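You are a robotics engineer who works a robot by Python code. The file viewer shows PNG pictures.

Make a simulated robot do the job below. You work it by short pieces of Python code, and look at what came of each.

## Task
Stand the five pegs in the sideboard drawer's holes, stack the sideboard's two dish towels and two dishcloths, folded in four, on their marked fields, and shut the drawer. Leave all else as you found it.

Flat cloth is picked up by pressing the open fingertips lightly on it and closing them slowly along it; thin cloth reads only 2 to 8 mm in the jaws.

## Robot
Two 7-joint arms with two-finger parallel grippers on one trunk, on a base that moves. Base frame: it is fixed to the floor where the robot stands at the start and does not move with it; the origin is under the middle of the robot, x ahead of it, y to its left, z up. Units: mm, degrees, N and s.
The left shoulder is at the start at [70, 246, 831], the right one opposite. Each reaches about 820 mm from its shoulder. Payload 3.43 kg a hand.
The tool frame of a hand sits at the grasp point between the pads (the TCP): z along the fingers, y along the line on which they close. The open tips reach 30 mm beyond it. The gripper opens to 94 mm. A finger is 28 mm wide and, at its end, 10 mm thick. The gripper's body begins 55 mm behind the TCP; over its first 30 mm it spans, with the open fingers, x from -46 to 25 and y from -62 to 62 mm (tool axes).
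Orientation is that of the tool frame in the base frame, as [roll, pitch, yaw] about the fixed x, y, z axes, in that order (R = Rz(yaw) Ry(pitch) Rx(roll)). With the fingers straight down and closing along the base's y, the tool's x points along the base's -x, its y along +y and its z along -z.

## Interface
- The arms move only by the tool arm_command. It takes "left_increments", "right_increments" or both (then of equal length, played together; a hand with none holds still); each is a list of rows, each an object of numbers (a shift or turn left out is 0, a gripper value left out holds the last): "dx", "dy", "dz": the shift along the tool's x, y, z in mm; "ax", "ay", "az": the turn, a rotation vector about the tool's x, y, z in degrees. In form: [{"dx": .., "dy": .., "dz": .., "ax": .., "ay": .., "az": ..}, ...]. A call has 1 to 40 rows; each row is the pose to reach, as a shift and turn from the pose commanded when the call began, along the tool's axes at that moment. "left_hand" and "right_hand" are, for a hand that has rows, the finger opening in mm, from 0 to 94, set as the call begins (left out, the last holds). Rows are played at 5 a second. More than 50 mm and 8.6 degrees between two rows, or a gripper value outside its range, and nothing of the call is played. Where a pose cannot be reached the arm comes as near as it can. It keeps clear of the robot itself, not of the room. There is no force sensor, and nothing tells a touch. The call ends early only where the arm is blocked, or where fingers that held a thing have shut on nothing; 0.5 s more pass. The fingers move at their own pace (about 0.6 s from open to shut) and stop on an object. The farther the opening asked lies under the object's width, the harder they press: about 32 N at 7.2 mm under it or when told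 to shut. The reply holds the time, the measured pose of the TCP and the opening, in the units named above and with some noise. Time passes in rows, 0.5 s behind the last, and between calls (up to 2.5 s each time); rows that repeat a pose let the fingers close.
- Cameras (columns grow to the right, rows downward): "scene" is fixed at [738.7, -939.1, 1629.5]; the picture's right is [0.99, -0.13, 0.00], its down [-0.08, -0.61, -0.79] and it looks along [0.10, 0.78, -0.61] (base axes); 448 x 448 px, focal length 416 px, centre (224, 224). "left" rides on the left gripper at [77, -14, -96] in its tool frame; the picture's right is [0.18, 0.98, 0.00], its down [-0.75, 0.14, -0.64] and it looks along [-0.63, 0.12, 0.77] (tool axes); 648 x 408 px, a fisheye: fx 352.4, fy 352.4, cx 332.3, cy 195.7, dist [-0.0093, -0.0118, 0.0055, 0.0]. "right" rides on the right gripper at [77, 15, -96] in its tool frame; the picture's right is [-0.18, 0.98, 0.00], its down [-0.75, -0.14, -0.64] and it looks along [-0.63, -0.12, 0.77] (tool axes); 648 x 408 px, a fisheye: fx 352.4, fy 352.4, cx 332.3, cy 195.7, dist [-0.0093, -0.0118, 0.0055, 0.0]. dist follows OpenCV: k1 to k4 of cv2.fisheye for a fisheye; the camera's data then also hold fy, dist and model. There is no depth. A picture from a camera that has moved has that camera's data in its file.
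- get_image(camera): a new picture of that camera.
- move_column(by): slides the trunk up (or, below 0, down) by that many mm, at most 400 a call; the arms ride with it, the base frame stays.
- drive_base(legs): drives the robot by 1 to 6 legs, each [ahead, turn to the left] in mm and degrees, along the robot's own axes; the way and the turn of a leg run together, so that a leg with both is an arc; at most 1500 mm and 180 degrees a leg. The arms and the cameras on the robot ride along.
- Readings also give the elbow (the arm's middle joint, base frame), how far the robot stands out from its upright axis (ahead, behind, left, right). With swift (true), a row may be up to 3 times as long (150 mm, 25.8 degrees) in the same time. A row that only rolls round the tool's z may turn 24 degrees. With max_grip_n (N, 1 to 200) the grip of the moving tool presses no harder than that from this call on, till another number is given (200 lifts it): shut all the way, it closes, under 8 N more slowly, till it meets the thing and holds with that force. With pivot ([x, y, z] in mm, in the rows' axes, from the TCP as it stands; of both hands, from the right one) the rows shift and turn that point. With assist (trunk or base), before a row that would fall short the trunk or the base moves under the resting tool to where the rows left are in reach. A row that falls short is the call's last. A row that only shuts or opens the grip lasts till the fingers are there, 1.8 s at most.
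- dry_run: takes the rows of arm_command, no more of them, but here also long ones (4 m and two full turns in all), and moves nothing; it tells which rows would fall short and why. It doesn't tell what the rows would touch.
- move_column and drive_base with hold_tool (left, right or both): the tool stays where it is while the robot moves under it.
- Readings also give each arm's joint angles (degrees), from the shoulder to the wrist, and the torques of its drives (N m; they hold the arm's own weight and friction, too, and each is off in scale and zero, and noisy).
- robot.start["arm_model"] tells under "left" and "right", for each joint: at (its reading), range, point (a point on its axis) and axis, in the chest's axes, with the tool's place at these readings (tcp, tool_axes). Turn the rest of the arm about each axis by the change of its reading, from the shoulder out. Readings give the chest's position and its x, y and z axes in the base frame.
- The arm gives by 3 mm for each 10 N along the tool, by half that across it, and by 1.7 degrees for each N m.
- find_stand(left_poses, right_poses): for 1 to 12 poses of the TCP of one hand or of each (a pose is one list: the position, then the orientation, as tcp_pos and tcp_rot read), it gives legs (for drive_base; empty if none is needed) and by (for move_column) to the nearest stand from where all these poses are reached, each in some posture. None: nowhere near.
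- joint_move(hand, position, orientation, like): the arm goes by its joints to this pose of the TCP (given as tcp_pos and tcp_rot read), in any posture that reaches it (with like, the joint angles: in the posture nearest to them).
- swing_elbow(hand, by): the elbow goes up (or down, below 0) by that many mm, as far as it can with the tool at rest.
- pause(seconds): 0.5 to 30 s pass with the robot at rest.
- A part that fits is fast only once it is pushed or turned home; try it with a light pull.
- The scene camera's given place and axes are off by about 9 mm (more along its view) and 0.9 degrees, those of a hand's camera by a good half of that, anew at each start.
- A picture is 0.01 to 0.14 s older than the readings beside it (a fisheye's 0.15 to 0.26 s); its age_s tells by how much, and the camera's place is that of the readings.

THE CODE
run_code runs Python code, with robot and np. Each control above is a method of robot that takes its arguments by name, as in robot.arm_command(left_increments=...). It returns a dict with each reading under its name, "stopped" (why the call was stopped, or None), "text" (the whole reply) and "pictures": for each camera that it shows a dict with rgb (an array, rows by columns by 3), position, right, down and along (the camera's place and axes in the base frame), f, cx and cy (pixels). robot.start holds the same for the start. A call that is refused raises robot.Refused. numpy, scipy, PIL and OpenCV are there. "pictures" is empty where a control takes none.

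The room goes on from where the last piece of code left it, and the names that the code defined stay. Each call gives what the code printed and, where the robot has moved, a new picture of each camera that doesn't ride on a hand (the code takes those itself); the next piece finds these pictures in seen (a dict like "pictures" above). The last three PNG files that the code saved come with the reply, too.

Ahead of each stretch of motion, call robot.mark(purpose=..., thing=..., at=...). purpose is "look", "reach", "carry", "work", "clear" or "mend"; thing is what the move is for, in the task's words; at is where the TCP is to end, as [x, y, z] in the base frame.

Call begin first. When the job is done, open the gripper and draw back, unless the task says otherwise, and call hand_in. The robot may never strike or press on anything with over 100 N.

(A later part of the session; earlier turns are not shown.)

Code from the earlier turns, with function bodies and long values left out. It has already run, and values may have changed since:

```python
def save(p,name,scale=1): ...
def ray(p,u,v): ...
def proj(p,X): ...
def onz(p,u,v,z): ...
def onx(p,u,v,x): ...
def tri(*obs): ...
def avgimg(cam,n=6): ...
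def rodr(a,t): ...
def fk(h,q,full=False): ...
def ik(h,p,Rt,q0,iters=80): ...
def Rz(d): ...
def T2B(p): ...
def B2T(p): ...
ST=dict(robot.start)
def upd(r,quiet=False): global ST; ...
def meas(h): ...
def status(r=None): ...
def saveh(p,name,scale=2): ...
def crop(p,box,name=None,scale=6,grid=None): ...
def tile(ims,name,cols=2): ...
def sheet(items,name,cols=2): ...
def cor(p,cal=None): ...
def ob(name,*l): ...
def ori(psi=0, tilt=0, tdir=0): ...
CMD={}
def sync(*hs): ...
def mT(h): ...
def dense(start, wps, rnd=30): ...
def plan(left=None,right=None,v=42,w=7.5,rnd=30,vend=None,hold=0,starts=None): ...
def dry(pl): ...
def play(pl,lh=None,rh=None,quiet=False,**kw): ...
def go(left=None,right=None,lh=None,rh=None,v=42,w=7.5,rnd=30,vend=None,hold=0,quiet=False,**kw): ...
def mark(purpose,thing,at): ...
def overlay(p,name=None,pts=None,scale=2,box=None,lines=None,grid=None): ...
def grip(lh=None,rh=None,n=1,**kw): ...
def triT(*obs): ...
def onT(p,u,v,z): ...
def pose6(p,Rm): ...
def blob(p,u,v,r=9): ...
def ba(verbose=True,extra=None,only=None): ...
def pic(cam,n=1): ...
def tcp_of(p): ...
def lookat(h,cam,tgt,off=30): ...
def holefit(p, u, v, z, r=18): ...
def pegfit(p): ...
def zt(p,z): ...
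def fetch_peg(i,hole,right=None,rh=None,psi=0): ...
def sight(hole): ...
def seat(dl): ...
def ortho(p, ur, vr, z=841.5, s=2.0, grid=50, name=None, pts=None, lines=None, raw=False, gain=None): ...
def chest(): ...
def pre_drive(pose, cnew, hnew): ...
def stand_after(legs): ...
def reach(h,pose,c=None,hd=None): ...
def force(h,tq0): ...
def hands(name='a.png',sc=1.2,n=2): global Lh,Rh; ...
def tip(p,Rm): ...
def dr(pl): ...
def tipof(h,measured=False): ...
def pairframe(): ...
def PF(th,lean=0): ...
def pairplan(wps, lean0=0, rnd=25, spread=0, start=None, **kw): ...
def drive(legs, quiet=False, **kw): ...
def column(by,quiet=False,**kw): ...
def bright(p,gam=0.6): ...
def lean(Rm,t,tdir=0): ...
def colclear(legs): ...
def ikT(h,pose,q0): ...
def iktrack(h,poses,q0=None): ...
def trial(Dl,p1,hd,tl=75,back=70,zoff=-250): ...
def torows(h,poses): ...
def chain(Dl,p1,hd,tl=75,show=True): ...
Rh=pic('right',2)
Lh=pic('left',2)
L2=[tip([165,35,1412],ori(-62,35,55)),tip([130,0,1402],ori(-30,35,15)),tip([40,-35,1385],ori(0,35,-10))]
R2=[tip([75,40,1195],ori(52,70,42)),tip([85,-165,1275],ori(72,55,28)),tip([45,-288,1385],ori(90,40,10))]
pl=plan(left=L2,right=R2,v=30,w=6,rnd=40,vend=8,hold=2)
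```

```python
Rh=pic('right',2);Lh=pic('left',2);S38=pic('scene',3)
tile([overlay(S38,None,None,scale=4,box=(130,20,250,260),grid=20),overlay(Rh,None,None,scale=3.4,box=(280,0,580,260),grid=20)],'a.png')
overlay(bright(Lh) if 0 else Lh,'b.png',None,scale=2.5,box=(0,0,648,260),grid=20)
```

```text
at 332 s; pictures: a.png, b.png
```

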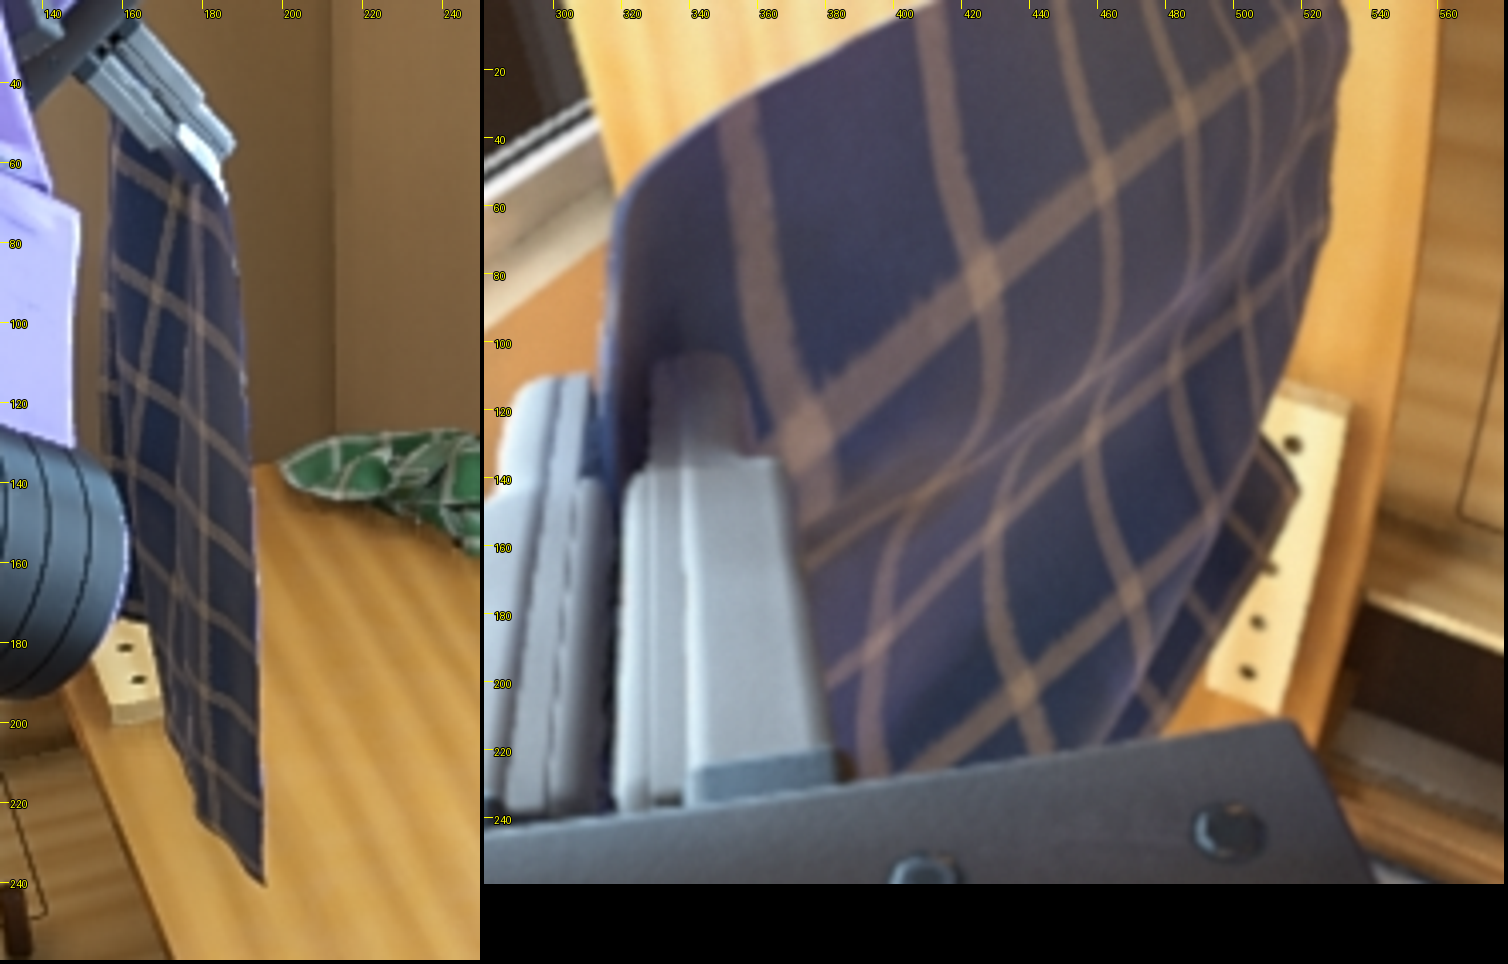

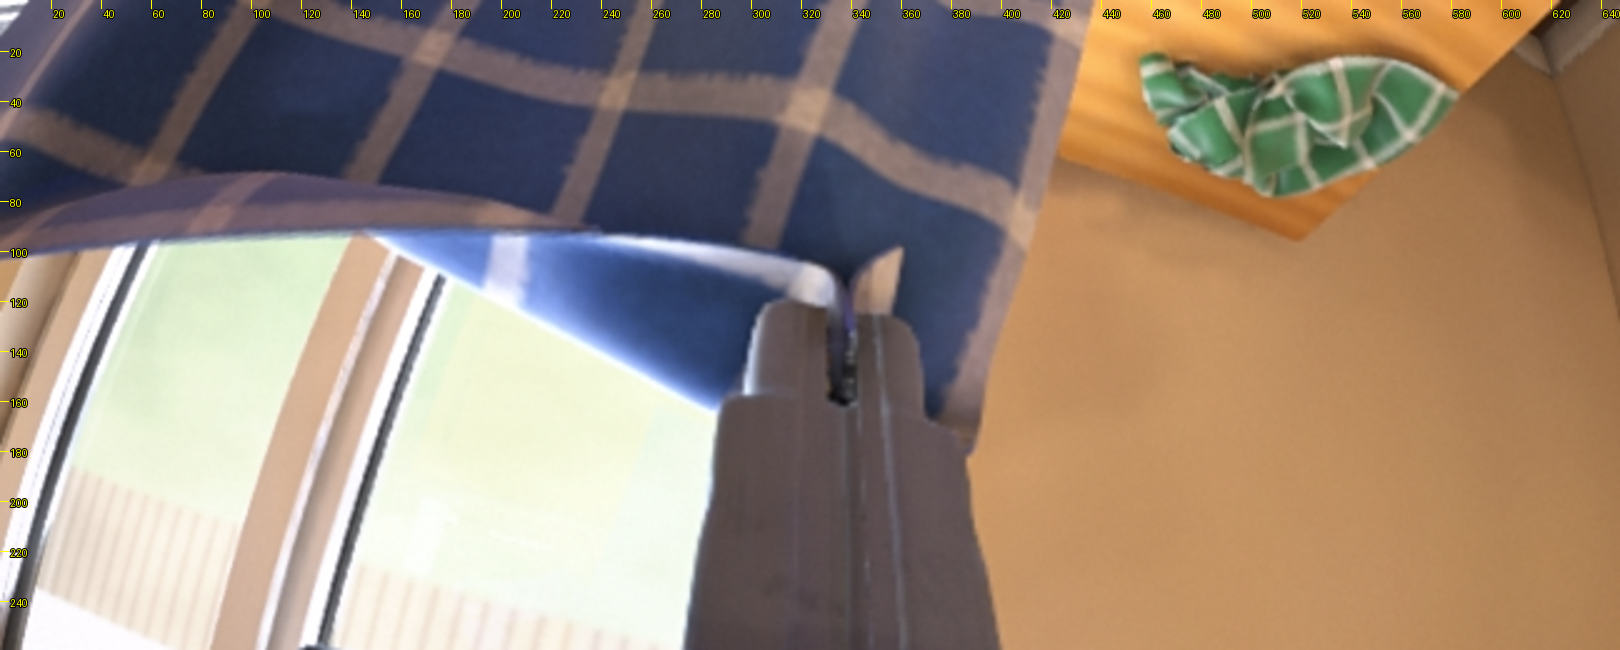

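```python
def onplane(p,u,v,axis,val):
    a=onT(p,u,v,900);b=onT(p,u,v,1000);a=np.array(a);b=np.array(b);t=(val-a[axis])/(b[axis]-a[axis]);return a+t*(b-a)
for vv in(-300,-320,-340): print(vv,onplane(S38,195,240.5,1,vv).round())
print('K2',triT((Rh,519,143),(S38,160,174)),[onT(Rh,519,143,z).round() for z in(890,910,930)])
print('hem',[onT(Rh,*q,905).round() for q in[(507,127),(522,92),(528,65),(530,30),(534,12)]])
print('hemS',[onT(S38,*q,905).round() for q in[(166,175),(171,203),(178,217),(179,224),(186,229),(195,240)]])
```

```text
-300 [  49. -300.  933.]
-320 [  44. -320.  951.]
-340 [  38. -340.  968.]
K2 (array([ 36.3,  37.3, 943.2]), [3.1, 3.1]) [array([ 42.,  80., 890.]), array([ 39.,  64., 910.]), array([ 35.,  48., 930.])]
hem [array([ 69.,  39., 905.]), array([ 47., -47., 905.]), array([  40., -104.,  905.]), array([  41., -168.,  905.]), array([  35., -201.,  905.])]
hemS [array([ 68.,  87., 905.]), array([ 43., -76., 905.]), array([  44., -151.,  905.]), array([  37., -183.,  905.]), array([  50., -212.,  905.]), array([  59., -266.,  905.])]
at 332 s; pictures: none, as the robot has not moved
```

```python
vc=-190;sp=133
def two(u,z,RLh,RRh,vc=vc,sp=sp,du=0,dz=0): return tip([u,vc+sp,z],RLh),tip([u+du,vc-sp,z+dz],RRh)
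W=[two(25,1302,ori(0,27,-5),ori(90,35,5)),two(55,1273,ori(0,25,-5),ori(90,33,5)),two(110,1232,ori(0,23,-5),ori(90,32,0)),two(310,1042,ori(0,20,-10),ori(90,28,0))]
pl=plan(left=[w[0] for w in W],right=[w[1] for w in W],v=24,w=6,rnd=15,vend=8)
mark('work','blue towel',W[-1][0][0])
if dr(pl):
    play(pl)
    hands('a.png',1.2,2);S39=pic('scene',3)
    print({k:B2T(np.array(v)).round() for k,v in ST.items() if 'elbow' in k})
```

```text
22 rows: every row is in reach
left T [ 301.6  -55.8 1069.9] z [0.34, -0.06, -0.94] y [0.01, 1.0, -0.06] gap 2.6 q [106, 9, 61, 61, -56, -70, 67]
right T [ 296.2 -322.2 1068.5] z [0.47, 0.0, -0.88] y [-0.88, -0.0, -0.47] gap 6.4 q [71, 42, 113, 87, -96, -94, -19]
t 336.9 chest T [-364.9 -114.3 1252.9] hd 1.71
rows 22 err {'left': array([ 1.7, -0.6, -0.3]), 'right': array([0.3, 0.8, 0. ])} {'left': np.float64(0.34), 'right': np.float64(0.3)}
{'left_elbow': array([ -20.,  161., 1318.]), 'right_elbow': array([ -57., -525., 1189.])}
at 337 s; pictures: scene, a.png
```

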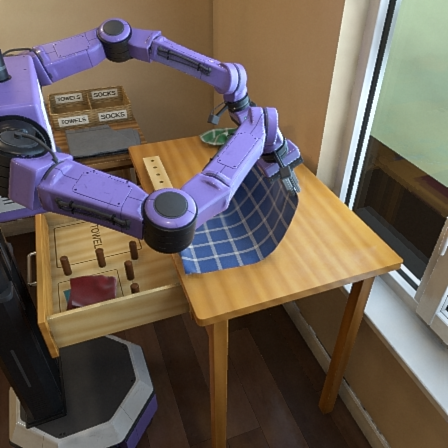

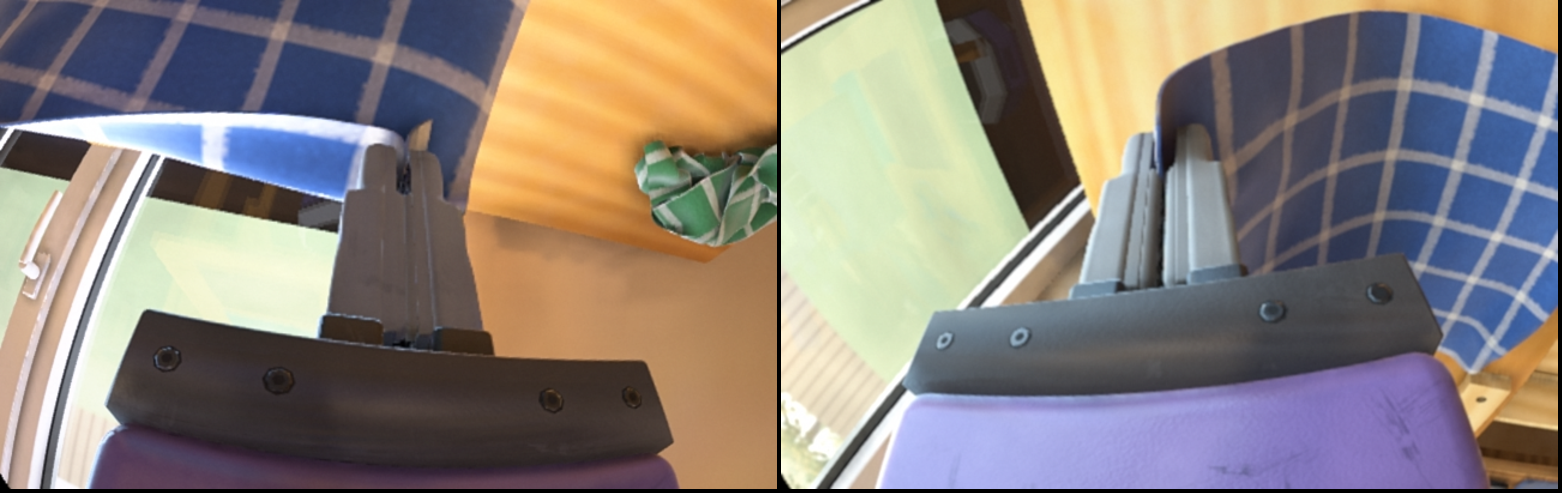

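```python
Rh=pic('right',3);S39=pic('scene',4)
tile([ortho(S39,(-40,360),(-400,80),z=842,s=2.0,grid=50,raw=False),ortho(Rh,(-40,360),(-400,80),z=842,s=2.0,grid=50)],'a.png')
tile([overlay(S39,None,None,scale=6,box=(170,170,310,290),grid=10),overlay(Rh,None,None,scale=5,box=(500,180,648,340),grid=10)],'b.png')
```

```text
at 340 s; pictures: a.png, b.png
```

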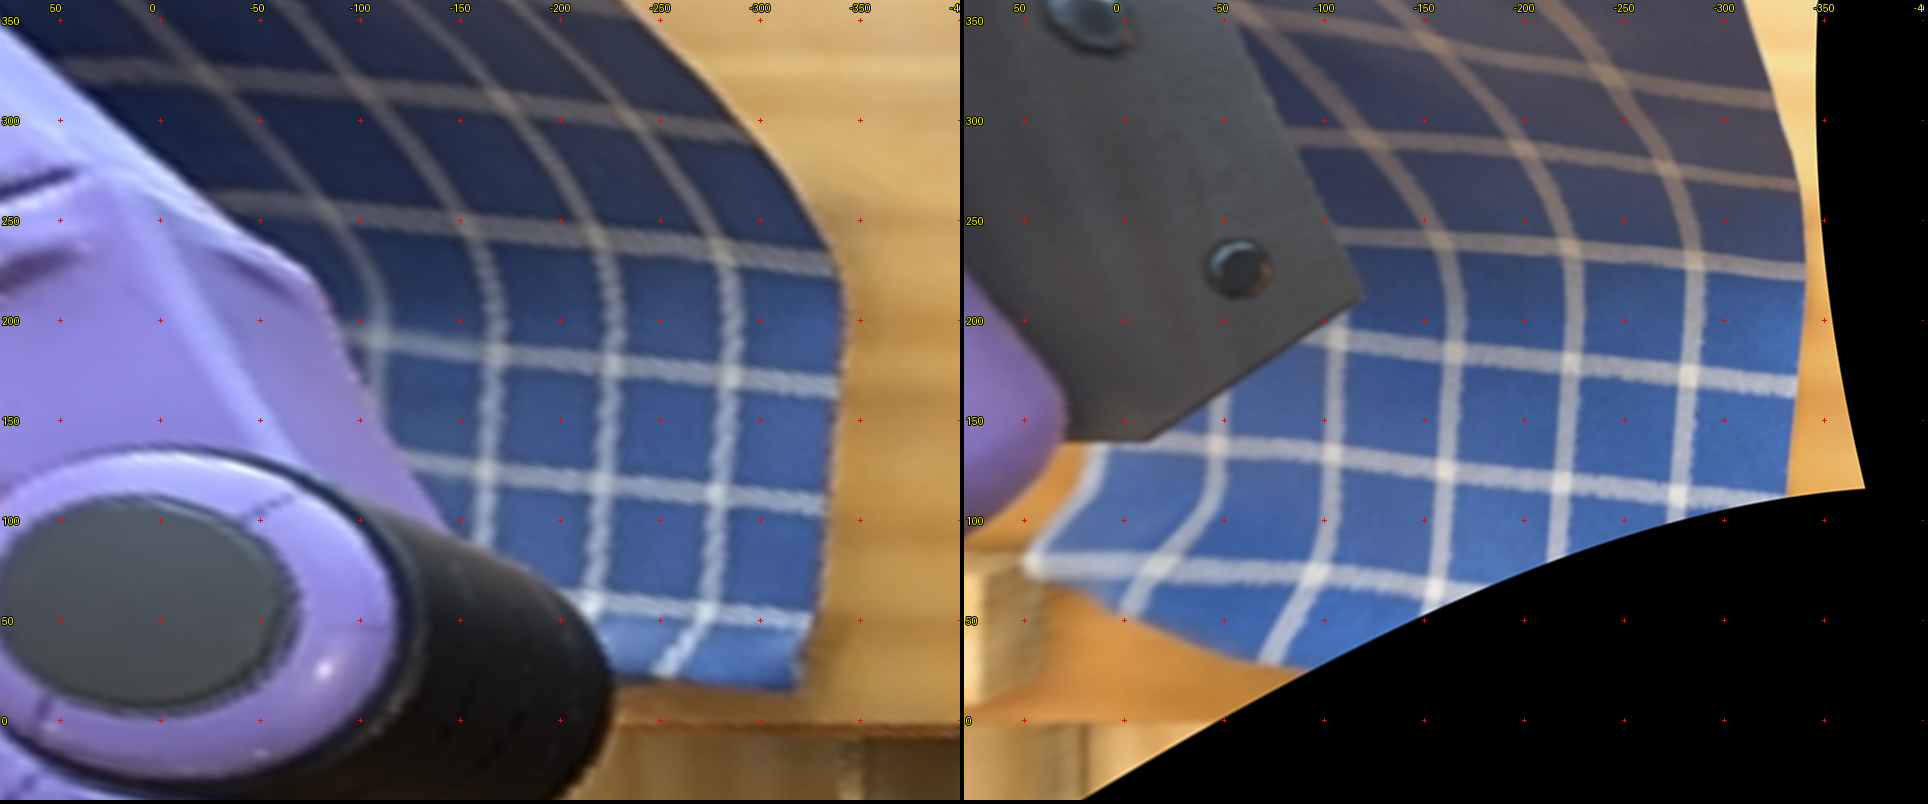

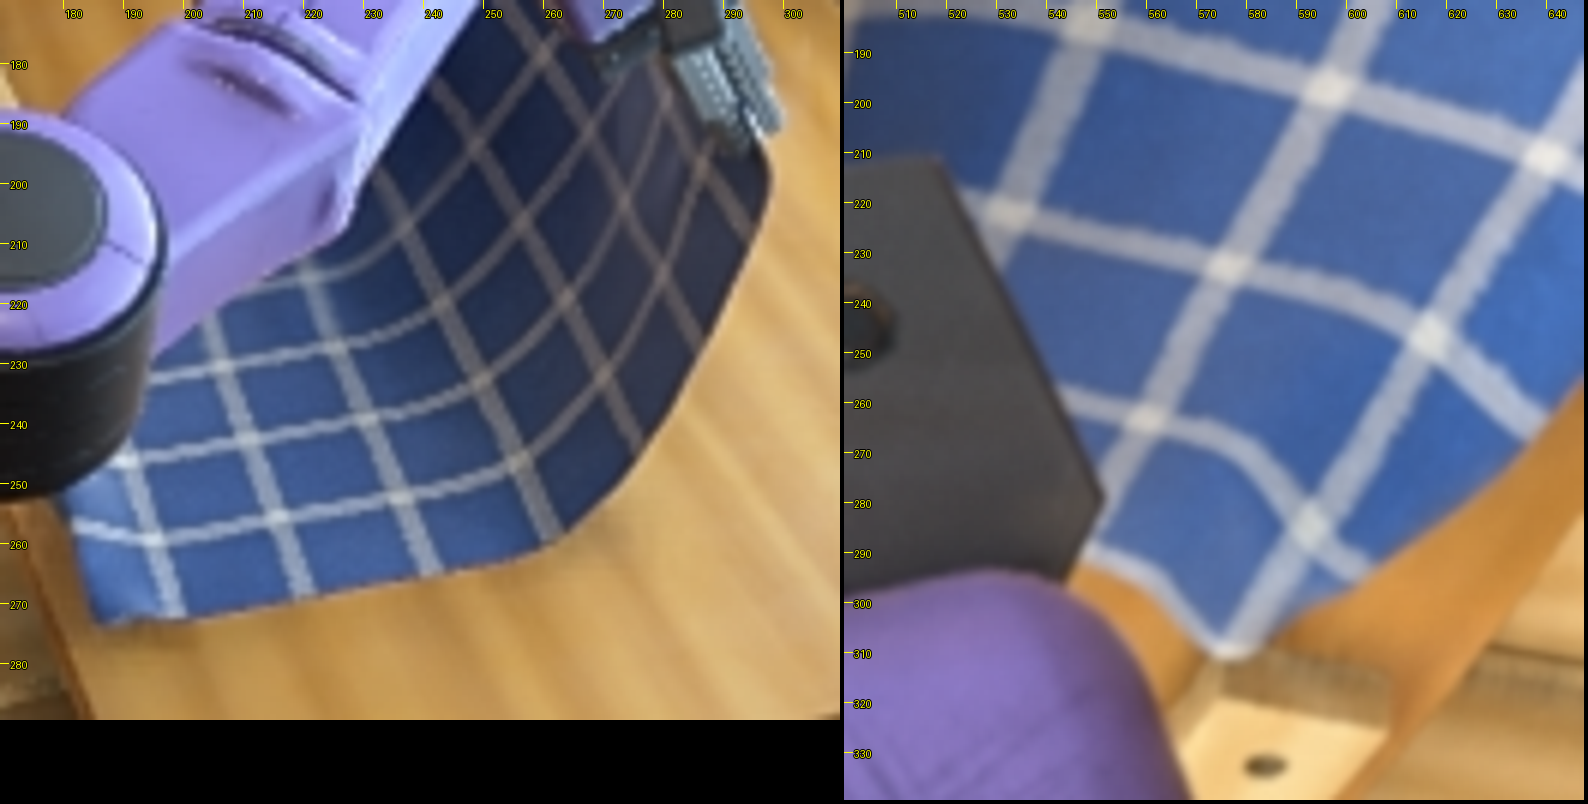

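```python
vc=-192
def two(u,z,RLh,RRh,vc=vc,sp=sp,du=0,dz=0): return tip([u,vc+sp,z],RLh),tip([u+du,vc-sp,z+dz],RRh)
W=[two(70,1275,ori(0,23,-5),ori(90,30,5)),two(-15,1325,ori(0,23,-5),ori(90,28,5))]
pl1=plan(left=[w[0] for w in W],right=[w[1] for w in W],v=34,w=6,rnd=25,vend=6,hold=1)
mark('mend','blue towel',W[-1][0][0])
if dr(pl1):
    play(pl1)
    Rh=pic('right',1);Lh=pic('left',1);S40=pic('scene',2)
    tile([overlay(S40,None,None,scale=3.5,box=(110,40,250,290),grid=20),overlay(Rh,None,None,scale=3.4,box=(280,0,620,260),grid=20)],'a.png')
```

```text
17 rows: every row is in reach
left T [ -25.7  -57.2 1350.9] z [0.39, -0.04, -0.92] y [0.01, 1.0, -0.04] gap 2.9 q [156, 33, 79, 116, -20, -102, 108]
right T [ -29.6 -325.4 1350.8] z [0.47, 0.04, -0.88] y [-0.88, 0.01, -0.47] gap 6.4 q [123, 67, 116, 131, -13, -141, 35]
t 343.8 chest T [-364.6 -114.1 1253.9] hd 1.71
rows 17 err {'left': array([ 1. ,  0.8, -1.7]), 'right': array([-0.5,  0.8, -0.7])} {'left': np.float64(0.39), 'right': np.float64(0.36)}
at 344 s; pictures: scene, a.png
```

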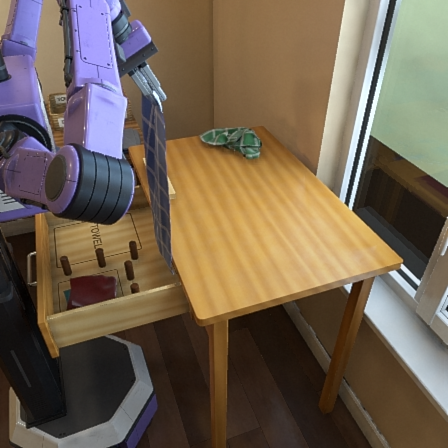

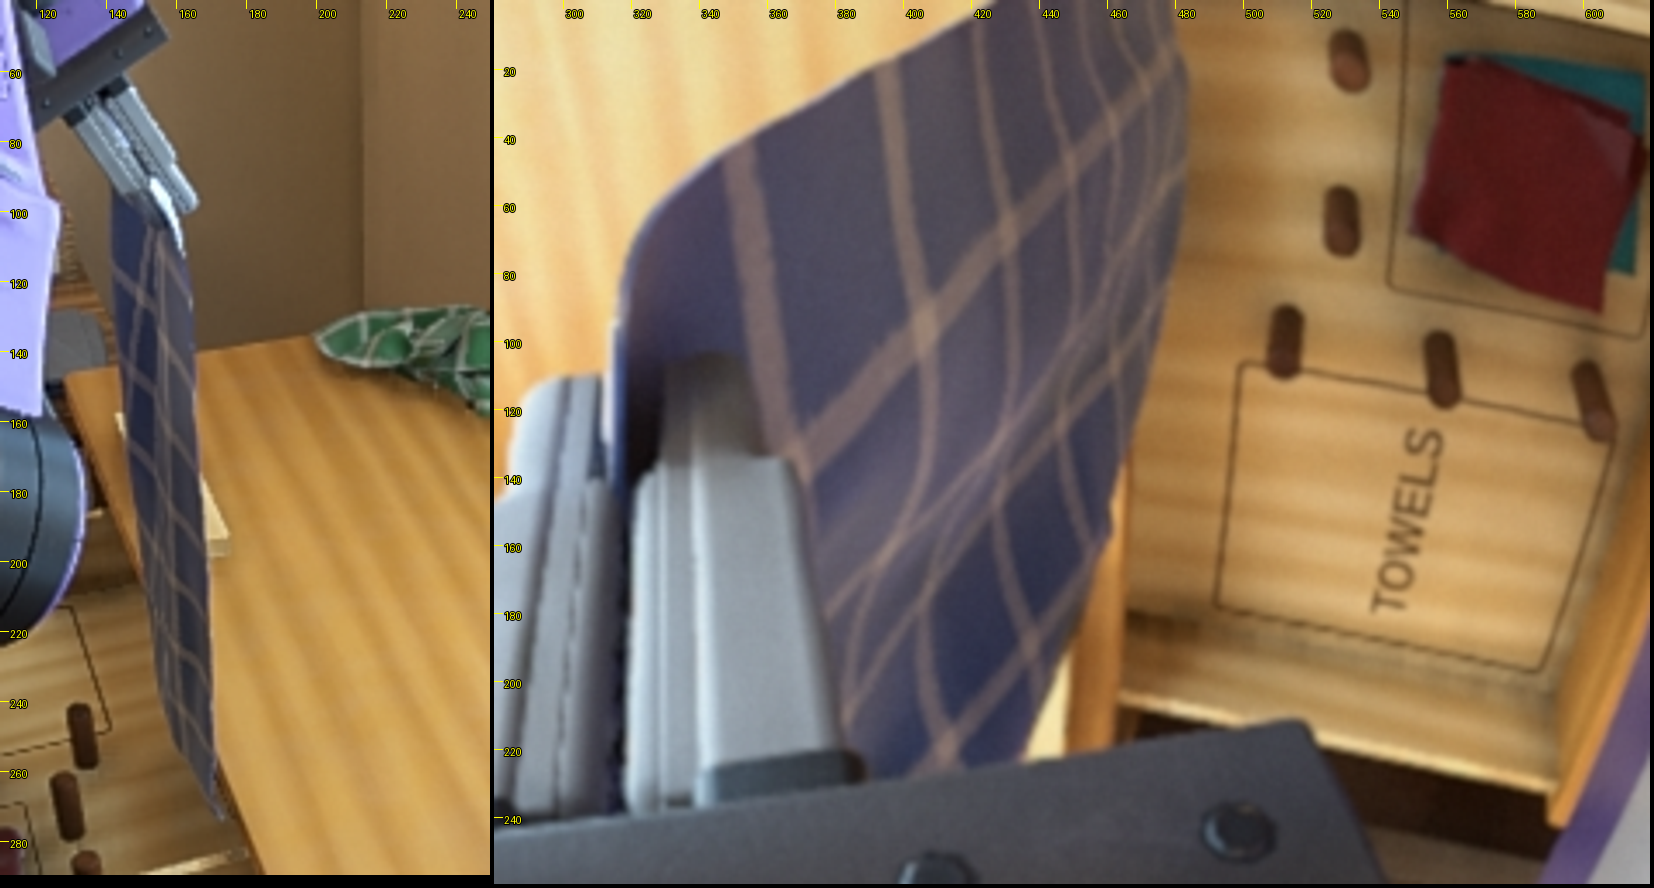

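```python
for vv in(-320,-335,-350): print(vv,onplane(S40,173,274,1,vv).round())
W=[two(5,1310,ori(0,23,-5),ori(90,28,5)),two(55,1287,ori(0,23,-5),ori(90,28,5)),two(110,1248,ori(0,23,-5),ori(90,28,0)),two(318,1048,ori(0,20,-10),ori(90,28,0))]
pl=plan(left=[w[0] for w in W],right=[w[1] for w in W],v=24,w=6,rnd=12,vend=8)
mark('work','blue towel',W[-1][0][0])
if dr(pl):
    play(pl)
    Rh=pic('right',3);S41=pic('scene',4)
    tile([ortho(S41,(-40,360),(-400,80),z=842,s=2.0,grid=50,raw=False),ortho(Rh,(-40,360),(-400,80),z=842,s=2.0,grid=50)],'a.png')
```

```text
-320 [ -20. -320.  855.]
-335 [ -23. -335.  870.]
-350 [ -26. -350.  885.]
21 rows: every row is in reach
left T [ 309.9  -57.4 1075.3] z [0.34, -0.06, -0.94] y [0.02, 1.0, -0.06] gap 2.6 q [102, 9, 68, 58, -61, -74, 67]
right T [ 304.4 -323.6 1074.3] z [0.47, 0.0, -0.88] y [-0.88, -0.01, -0.47] gap 6.4 q [70, 40, 116, 84, -96, -95, -21]
t 348.5 chest T [-364.6 -114.1 1254.5] hd 1.71
rows 21 err {'left': array([ 2. , -0.2, -0.9]), 'right': array([ 0.5,  1.4, -0.2])} {'left': np.float64(0.45), 'right': np.float64(0.33)}
at 349 s; pictures: scene, a.png
```

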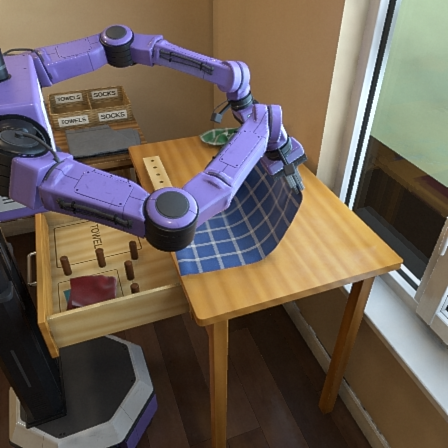

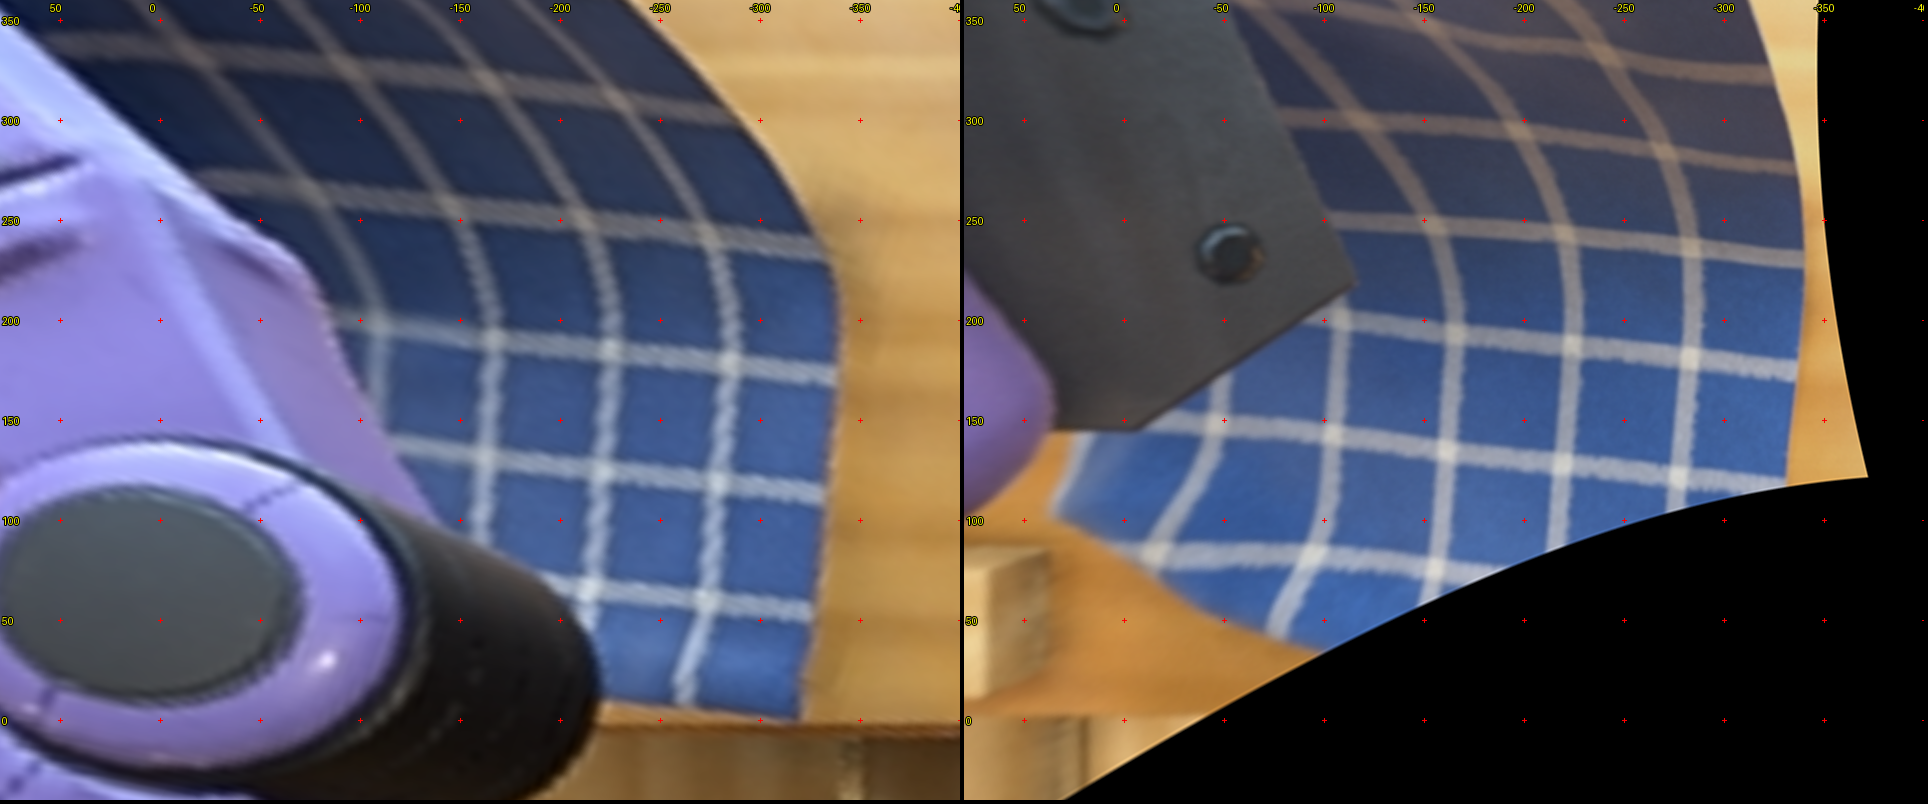

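```python
def two(u,z,RLh,RRh,vc=vc,sp=sp,du=0,dz=14): return tip([u,vc+sp,z-dz/2],RLh),tip([u+du,vc-sp,z+dz/2],RRh)
W=[two(70,1280,ori(0,20,-5),ori(90,25,5)),two(-15,1335,ori(0,18,-5),ori(90,20,5)),two(-55,1320,ori(0,16,-5),ori(90,18,5)),two(-55,1255,ori(0,16,-5),ori(90,18,5))]
pl1=plan(left=[w[0] for w in W],right=[w[1] for w in W],v=30,w=6,rnd=20,vend=6,hold=1)
mark('mend','blue towel',W[-1][0][0])
if dr(pl1):
    play(pl1)
    Rh=pic('right',1);Lh=pic('left',1);S40=pic('scene',2)
    tile([overlay(S40,None,None,scale=3.5,box=(90,60,230,310),grid=20),overlay(Rh,None,None,scale=3.4,box=(280,0,620,260),grid=20)],'a.png')
```

```text
22 rows: every row is in reach
left T [ -62.5  -58.1 1274.5] z [0.28, -0.03, -0.96] y [0.01, 1.0, -0.03] gap 2.6 q [149, 34, 81, 127, -23, -97, 115]
right T [ -64.8 -324.7 1289.6] z [0.31, 0.02, -0.95] y [-0.95, 0.0, -0.31] gap 6.4 q [122, 73, 111, 140, -8, -136, 36]
t 353.2 chest T [-364.8 -114.4 1253.8] hd 1.71
rows 22 err {'left': array([ 0.8,  0.1, -2.3]), 'right': array([-0.6,  1.1, -0.9])} {'left': np.float64(0.65), 'right': np.float64(0.26)}
at 353 s; pictures: scene, a.png
```

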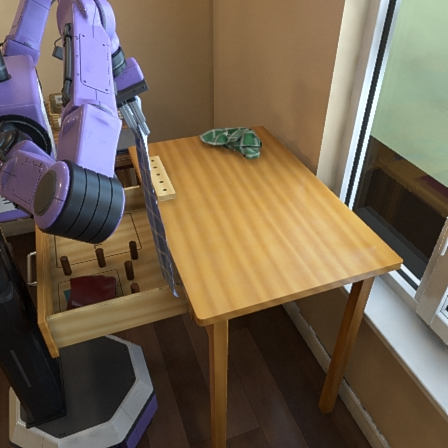

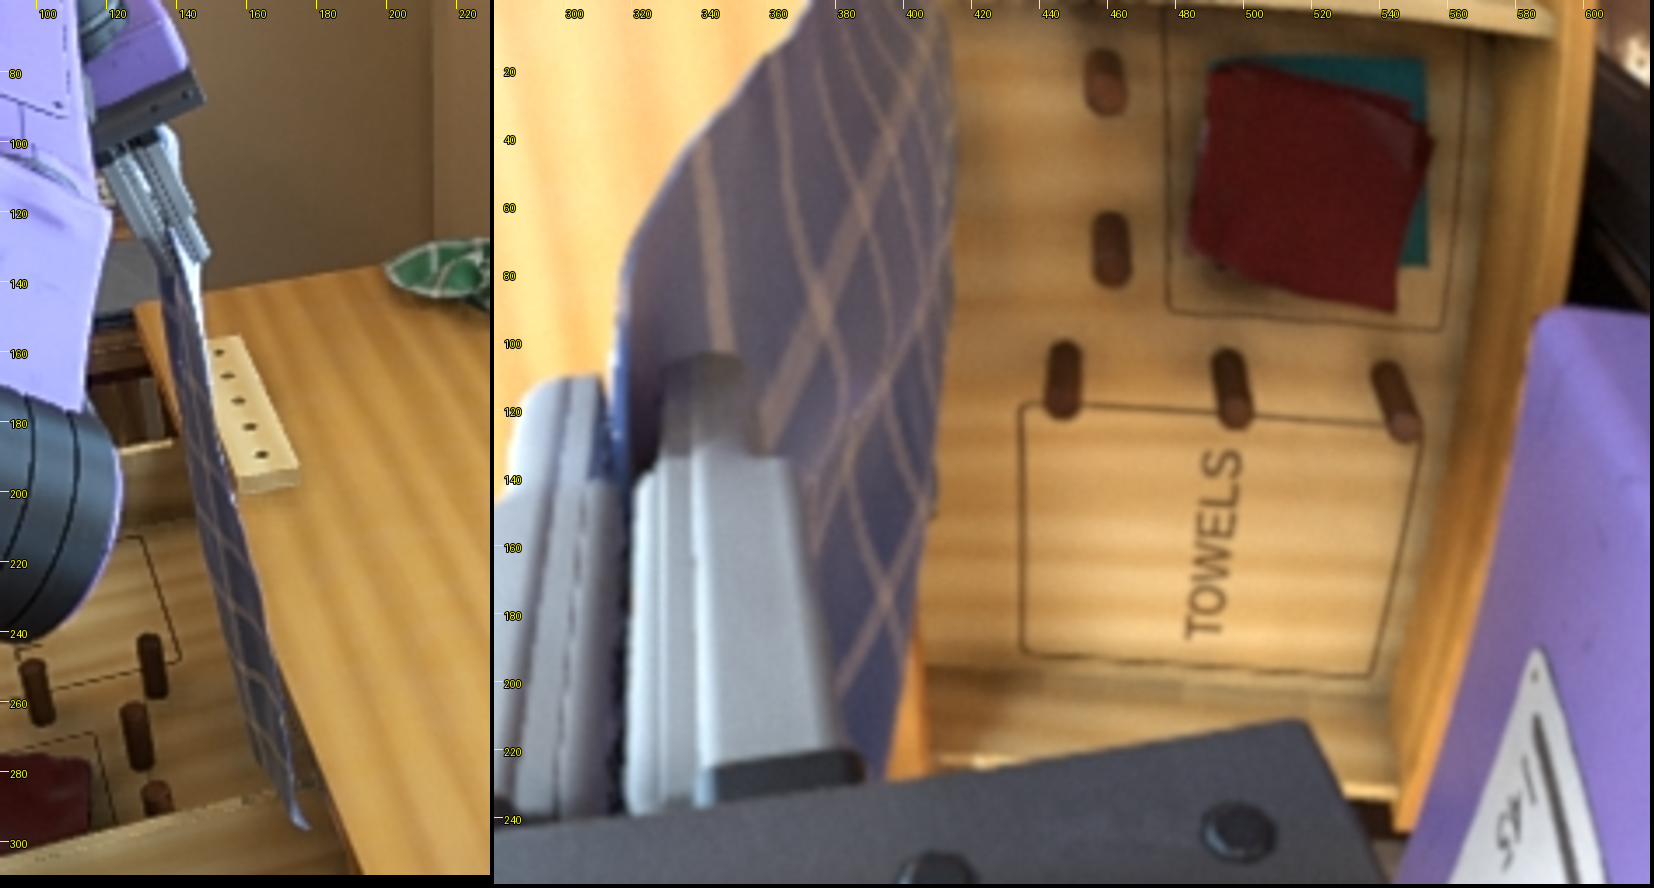

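```python
W=[two(95,1250,ori(0,20,-5),ori(90,25,5)),two(342,1055,ori(0,27,-10),ori(90,30,0),dz=10)]
pl=plan(left=[w[0] for w in W],right=[w[1] for w in W],v=24,w=6,rnd=25,vend=8)
mark('work','blue towel',W[-1][0][0])
if dr(pl):
    play(pl)
    Rh=pic('right',3);S41=pic('scene',4)
    tile([ortho(S41,(-40,360),(-400,80),z=842,s=2.0,grid=50,raw=False),ortho(Rh,(-40,360),(-400,80),z=842,s=2.0,grid=50)],'a.png')
```

```text
22 rows: every row is in reach
left T [ 330.5  -56.5 1076.3] z [0.45, -0.08, -0.89] y [0.02, 1.0, -0.08] gap 2.6 q [99, 10, 72, 58, -72, -69, 69]
right T [ 327.2 -323.6 1086.8] z [0.5, -0.0, -0.87] y [-0.87, -0.01, -0.5] gap 6.4 q [76, 38, 111, 79, -96, -90, -24]
t 358.2 chest T [-365.  -114.1 1253.3] hd 1.71
rows 22 err {'left': array([ 1.9,  0.1, -0.4]), 'right': array([0.2, 1.4, 0.8])} {'left': np.float64(0.29), 'right': np.float64(0.36)}
at 358 s; pictures: scene, a.png
```

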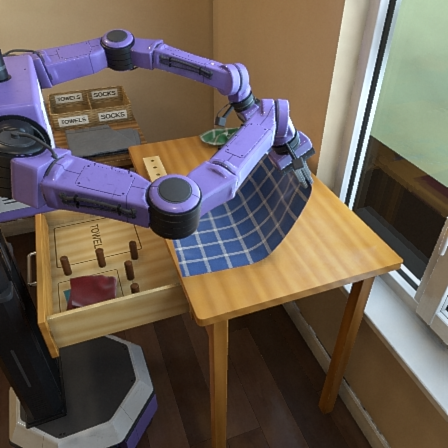

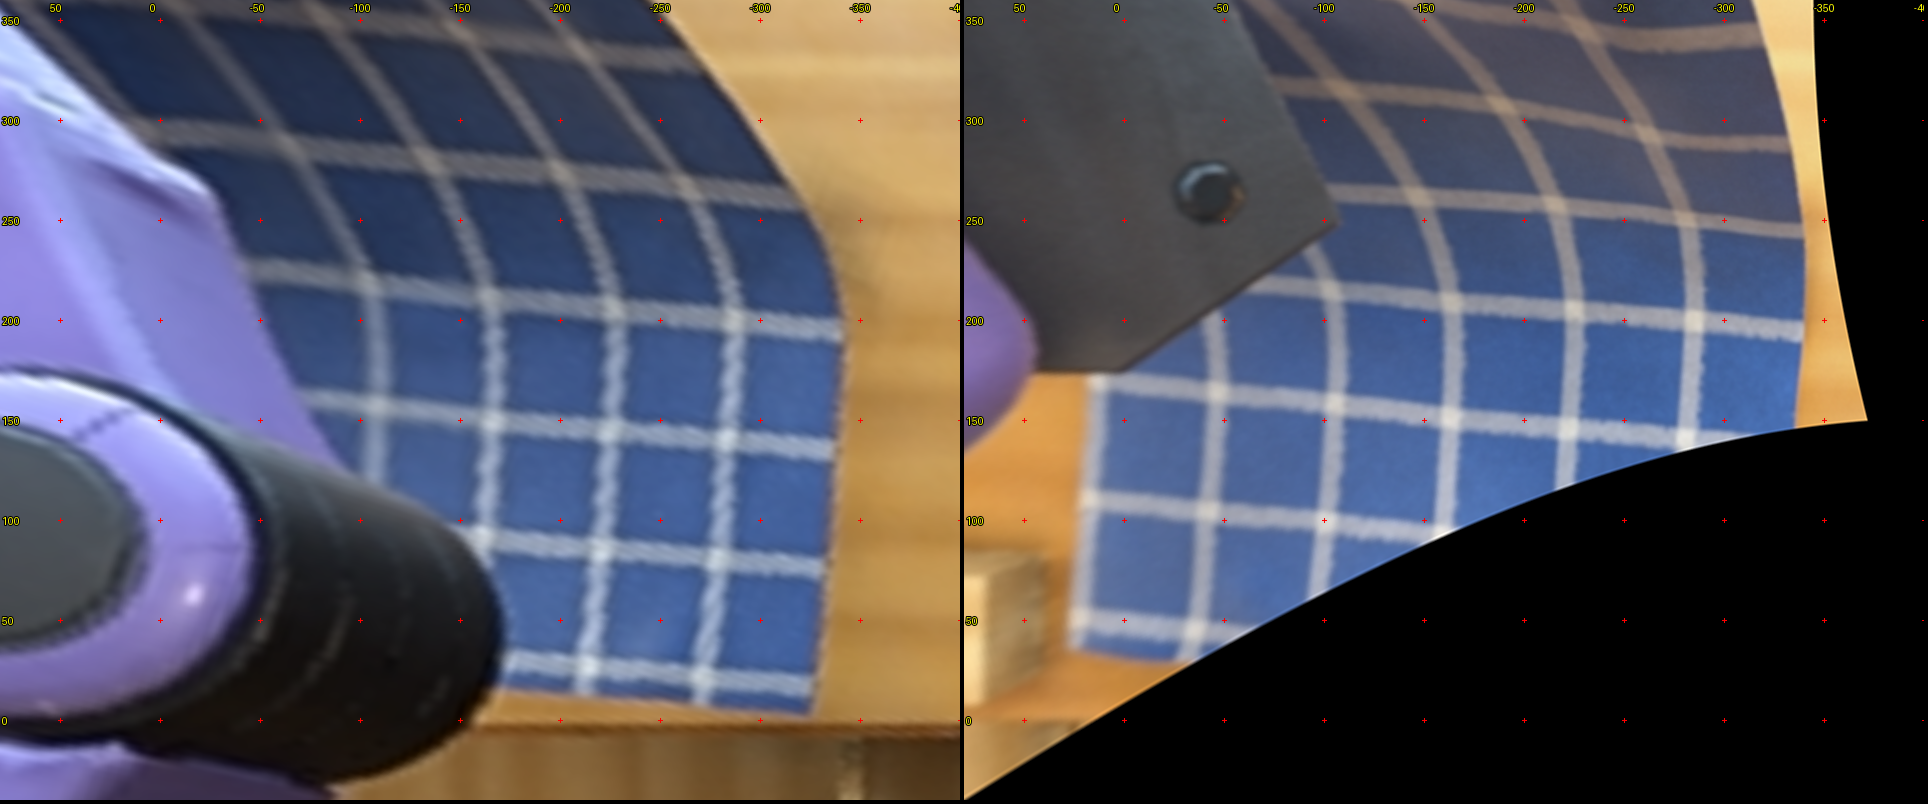

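```python
WL=[tip([270,-52,1052],ori(-2,22,-8)),tip([180,-44,1012],ori(-4,15,-6)),tip([108,-37,938],ori(-5,8,-5)),tip([62,-33,876],ori(-5,3,-5)),tip([49,-32,853],ori(-5,0,-5))]
WR=[tip([262,-319,1060],ori(88,32,-2)),tip([168,-311,1018],ori(86,38,-4)),tip([95,-304,944],ori(85,44,-5)),tip([49,-300.5,882],ori(85,48,-5)),tip([35,-299.5,860],ori(85,50,-5))]
pl=plan(left=WL,right=WR,v=26,w=6,rnd=30,vend=6)
mark('work','blue towel',WL[-1][0])
if dr(pl):
    play(pl)
    Rh=pic('right',2);Lh=pic('left',2);S42=pic('scene',4)
    tile([overlay(Lh,None,scale=1.2),overlay(Rh,None,scale=1.2)],'a.png')
    tile([ortho(S42,(-40,360),(-400,80),z=846,s=2.0,grid=50),overlay(S42,None,None,scale=5,box=(140,150,300,300),grid=10)],'b.png')
```

```text
18 rows: every row is in reach
left T [ 51.6 -31.5 881.6] z [0.0, -0.0, -1.0] y [0.09, 1.0, -0.0] gap 2.6 q [93, 25, 56, 104, -78, -68, 93]
right T [  12.6 -298.4  878.9] z [0.77, -0.07, -0.64] y [-0.64, 0.05, -0.77] gap 5.9 q [58, 58, 63, 133, -164, -97, 52]
t 362.3 chest T [-365.2 -114.2 1253.7] hd 1.71
rows 18 err {'left': array([ 2.6,  0.5, -1.4]), 'right': array([ 0.5, -0.9, -0.4])} {'left': np.float64(0.37), 'right': np.float64(0.32)}
at 362 s; pictures: scene, a.png, b.png
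```

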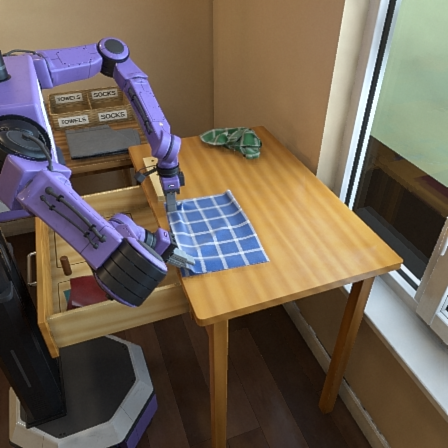

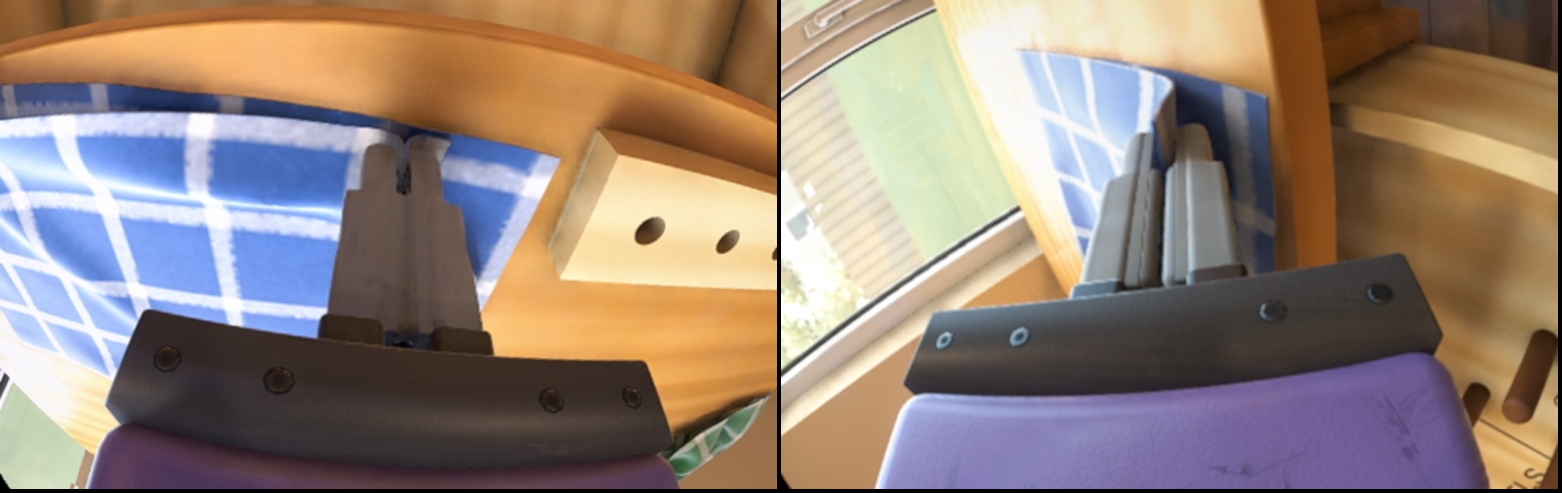

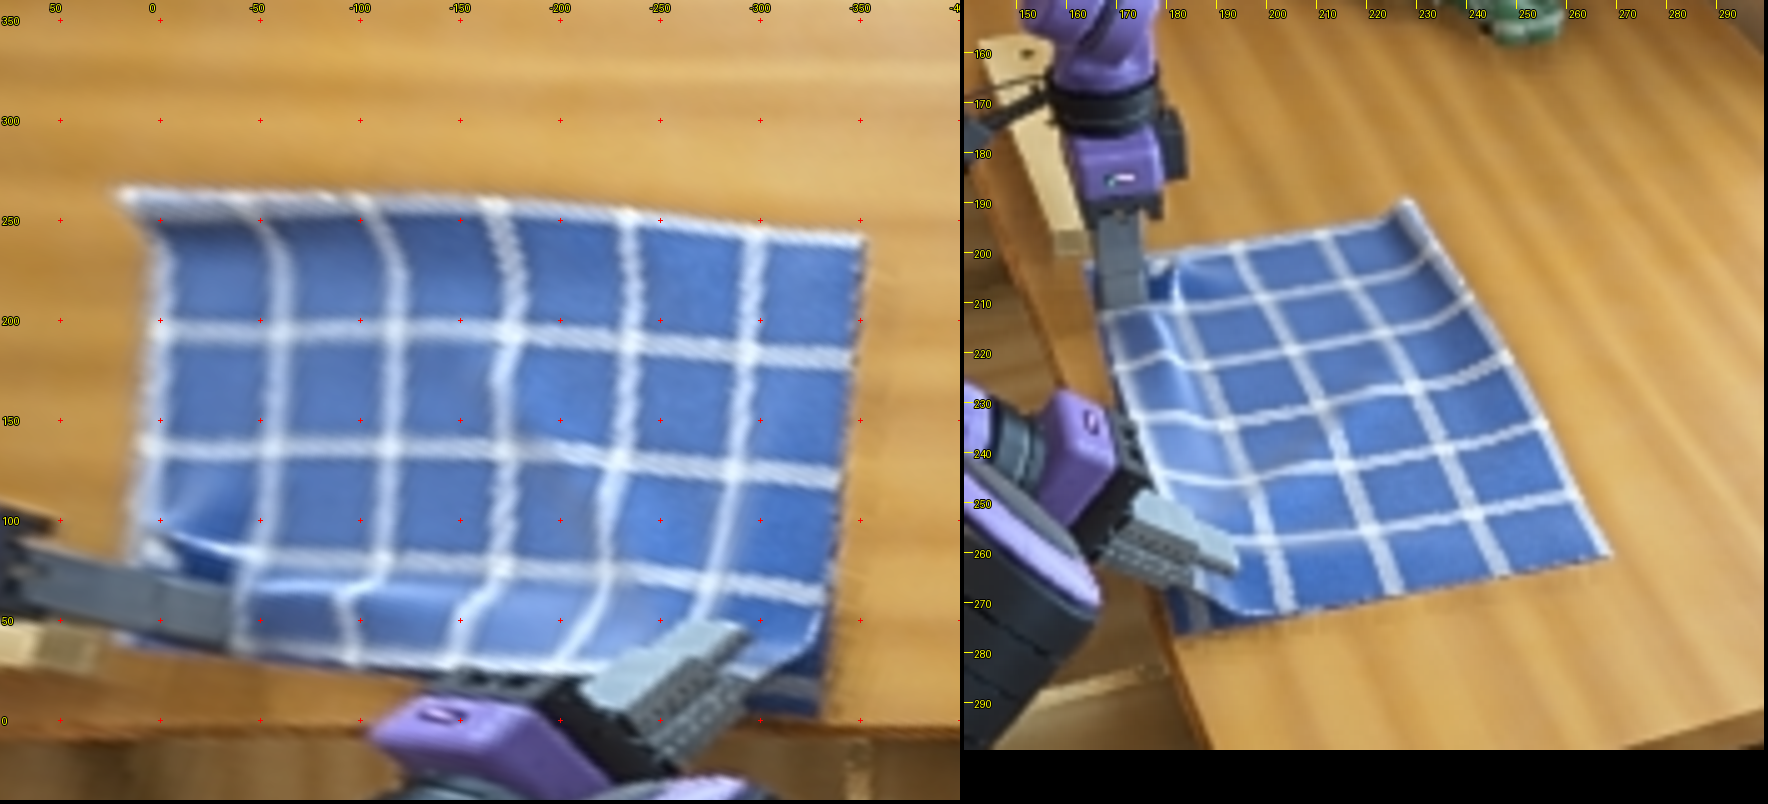

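```python
RN=ori(-5,0,0);RF=ori(175,0,0)
pr,Rr=CMD['right'];tr=tipof('right')
WL=[tip([43,-31,868],RN),tip([45,-40,915],RN),tip([52,-153,915],RN)]
WR=[tip(tr-42*Rr[:,2]+[0,0,3],Rr),tip([40,-290,940],ori(100,35,-5)),tip([217,-190,945],ori(160,5,0)),tip([217,-168,915],RF)]
pl=plan(left=WL,right=WR,v=34,w=8,rnd=20,vend=10)
pl={h:[CMD[h]]*2+pl[h] for h in pl}
print(iktrack('right',pl['right'])[::3])
ok=dr(pl)
```

```text
[([63, 57, 59, 133, -162, -98, 54], 0), ([62, 60, 59, 141, -160, -105, 55], 0), ([99, 56, 50, 142, -124, -88, 28], 1), ([104, 47, 54, 126, -105, -71, -11], 0), ([103, 35, 59, 104, -80, -68, -51], 0), ([95, 20, 66, 76, -60, -80, -85], 0), ([90, 15, 68, 67, -57, -83, -99], 0)]
19 rows: right hand would fall short: row 6 (row 6: joint 4 at its end (1 is at the shoulder); short by 17.0 mm and 5.0 degrees; another posture of the arm reaches the last pose; with assist the robot looks for a place from which the rows are in reach)
at 365 s; pictures: scene
```

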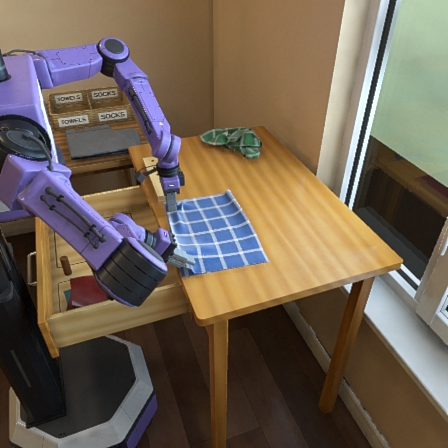

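```python
WR=[tip([0,-296,882],ori(85,37,-5)),tip([25,-288,935],ori(100,20,-5)),tip([205,-195,945],ori(160,4,0)),tip([217,-168,915],RF)]
pl=plan(left=WL,right=WR,v=34,w=8,rnd=15,vend=10)
pl={h:[CMD[h]]*2+pl[h] for h in pl}
mark('clear','blue towel',WR[-1][0])
if dr(pl):
    play(pl,lh=40,rh=20)
    Rh=pic('right',3);Lh=pic('left',3);S43=pic('scene',4)
    tile([ortho(p,(-30,320),(-390,70),z=845,s=1.4,grid=50) for p in(S43,Lh,Rh)],'a.png',cols=3)
    tile([overlay(Lh,None,scale=1.2),overlay(Rh,None,scale=1.2)],'b.png')
```

```text
19 rows: every row is in reach
left T [  54.5 -151.6  942.7] z [0.01, -0.0, -1.0] y [0.09, 1.0, 0.0] gap 39.6 q [97, 6, 64, 94, -63, -76, 99]
right T [ 216.3 -167.5  944.9] z [0.01, -0.0, -1.0] y [-0.08, -1.0, 0.0] gap 19.6 q [78, 18, 88, 68, -69, -97, -93]
t 369.5 chest T [-365.  -114.  1252.2] hd 1.71
rows 19 err {'left': array([ 2.5,  1.4, -2.3]), 'right': array([-0.7,  0.5, -0.1])} {'left': np.float64(0.32), 'right': np.float64(0.37)}
at 370 s; pictures: scene, a.png, b.png
```

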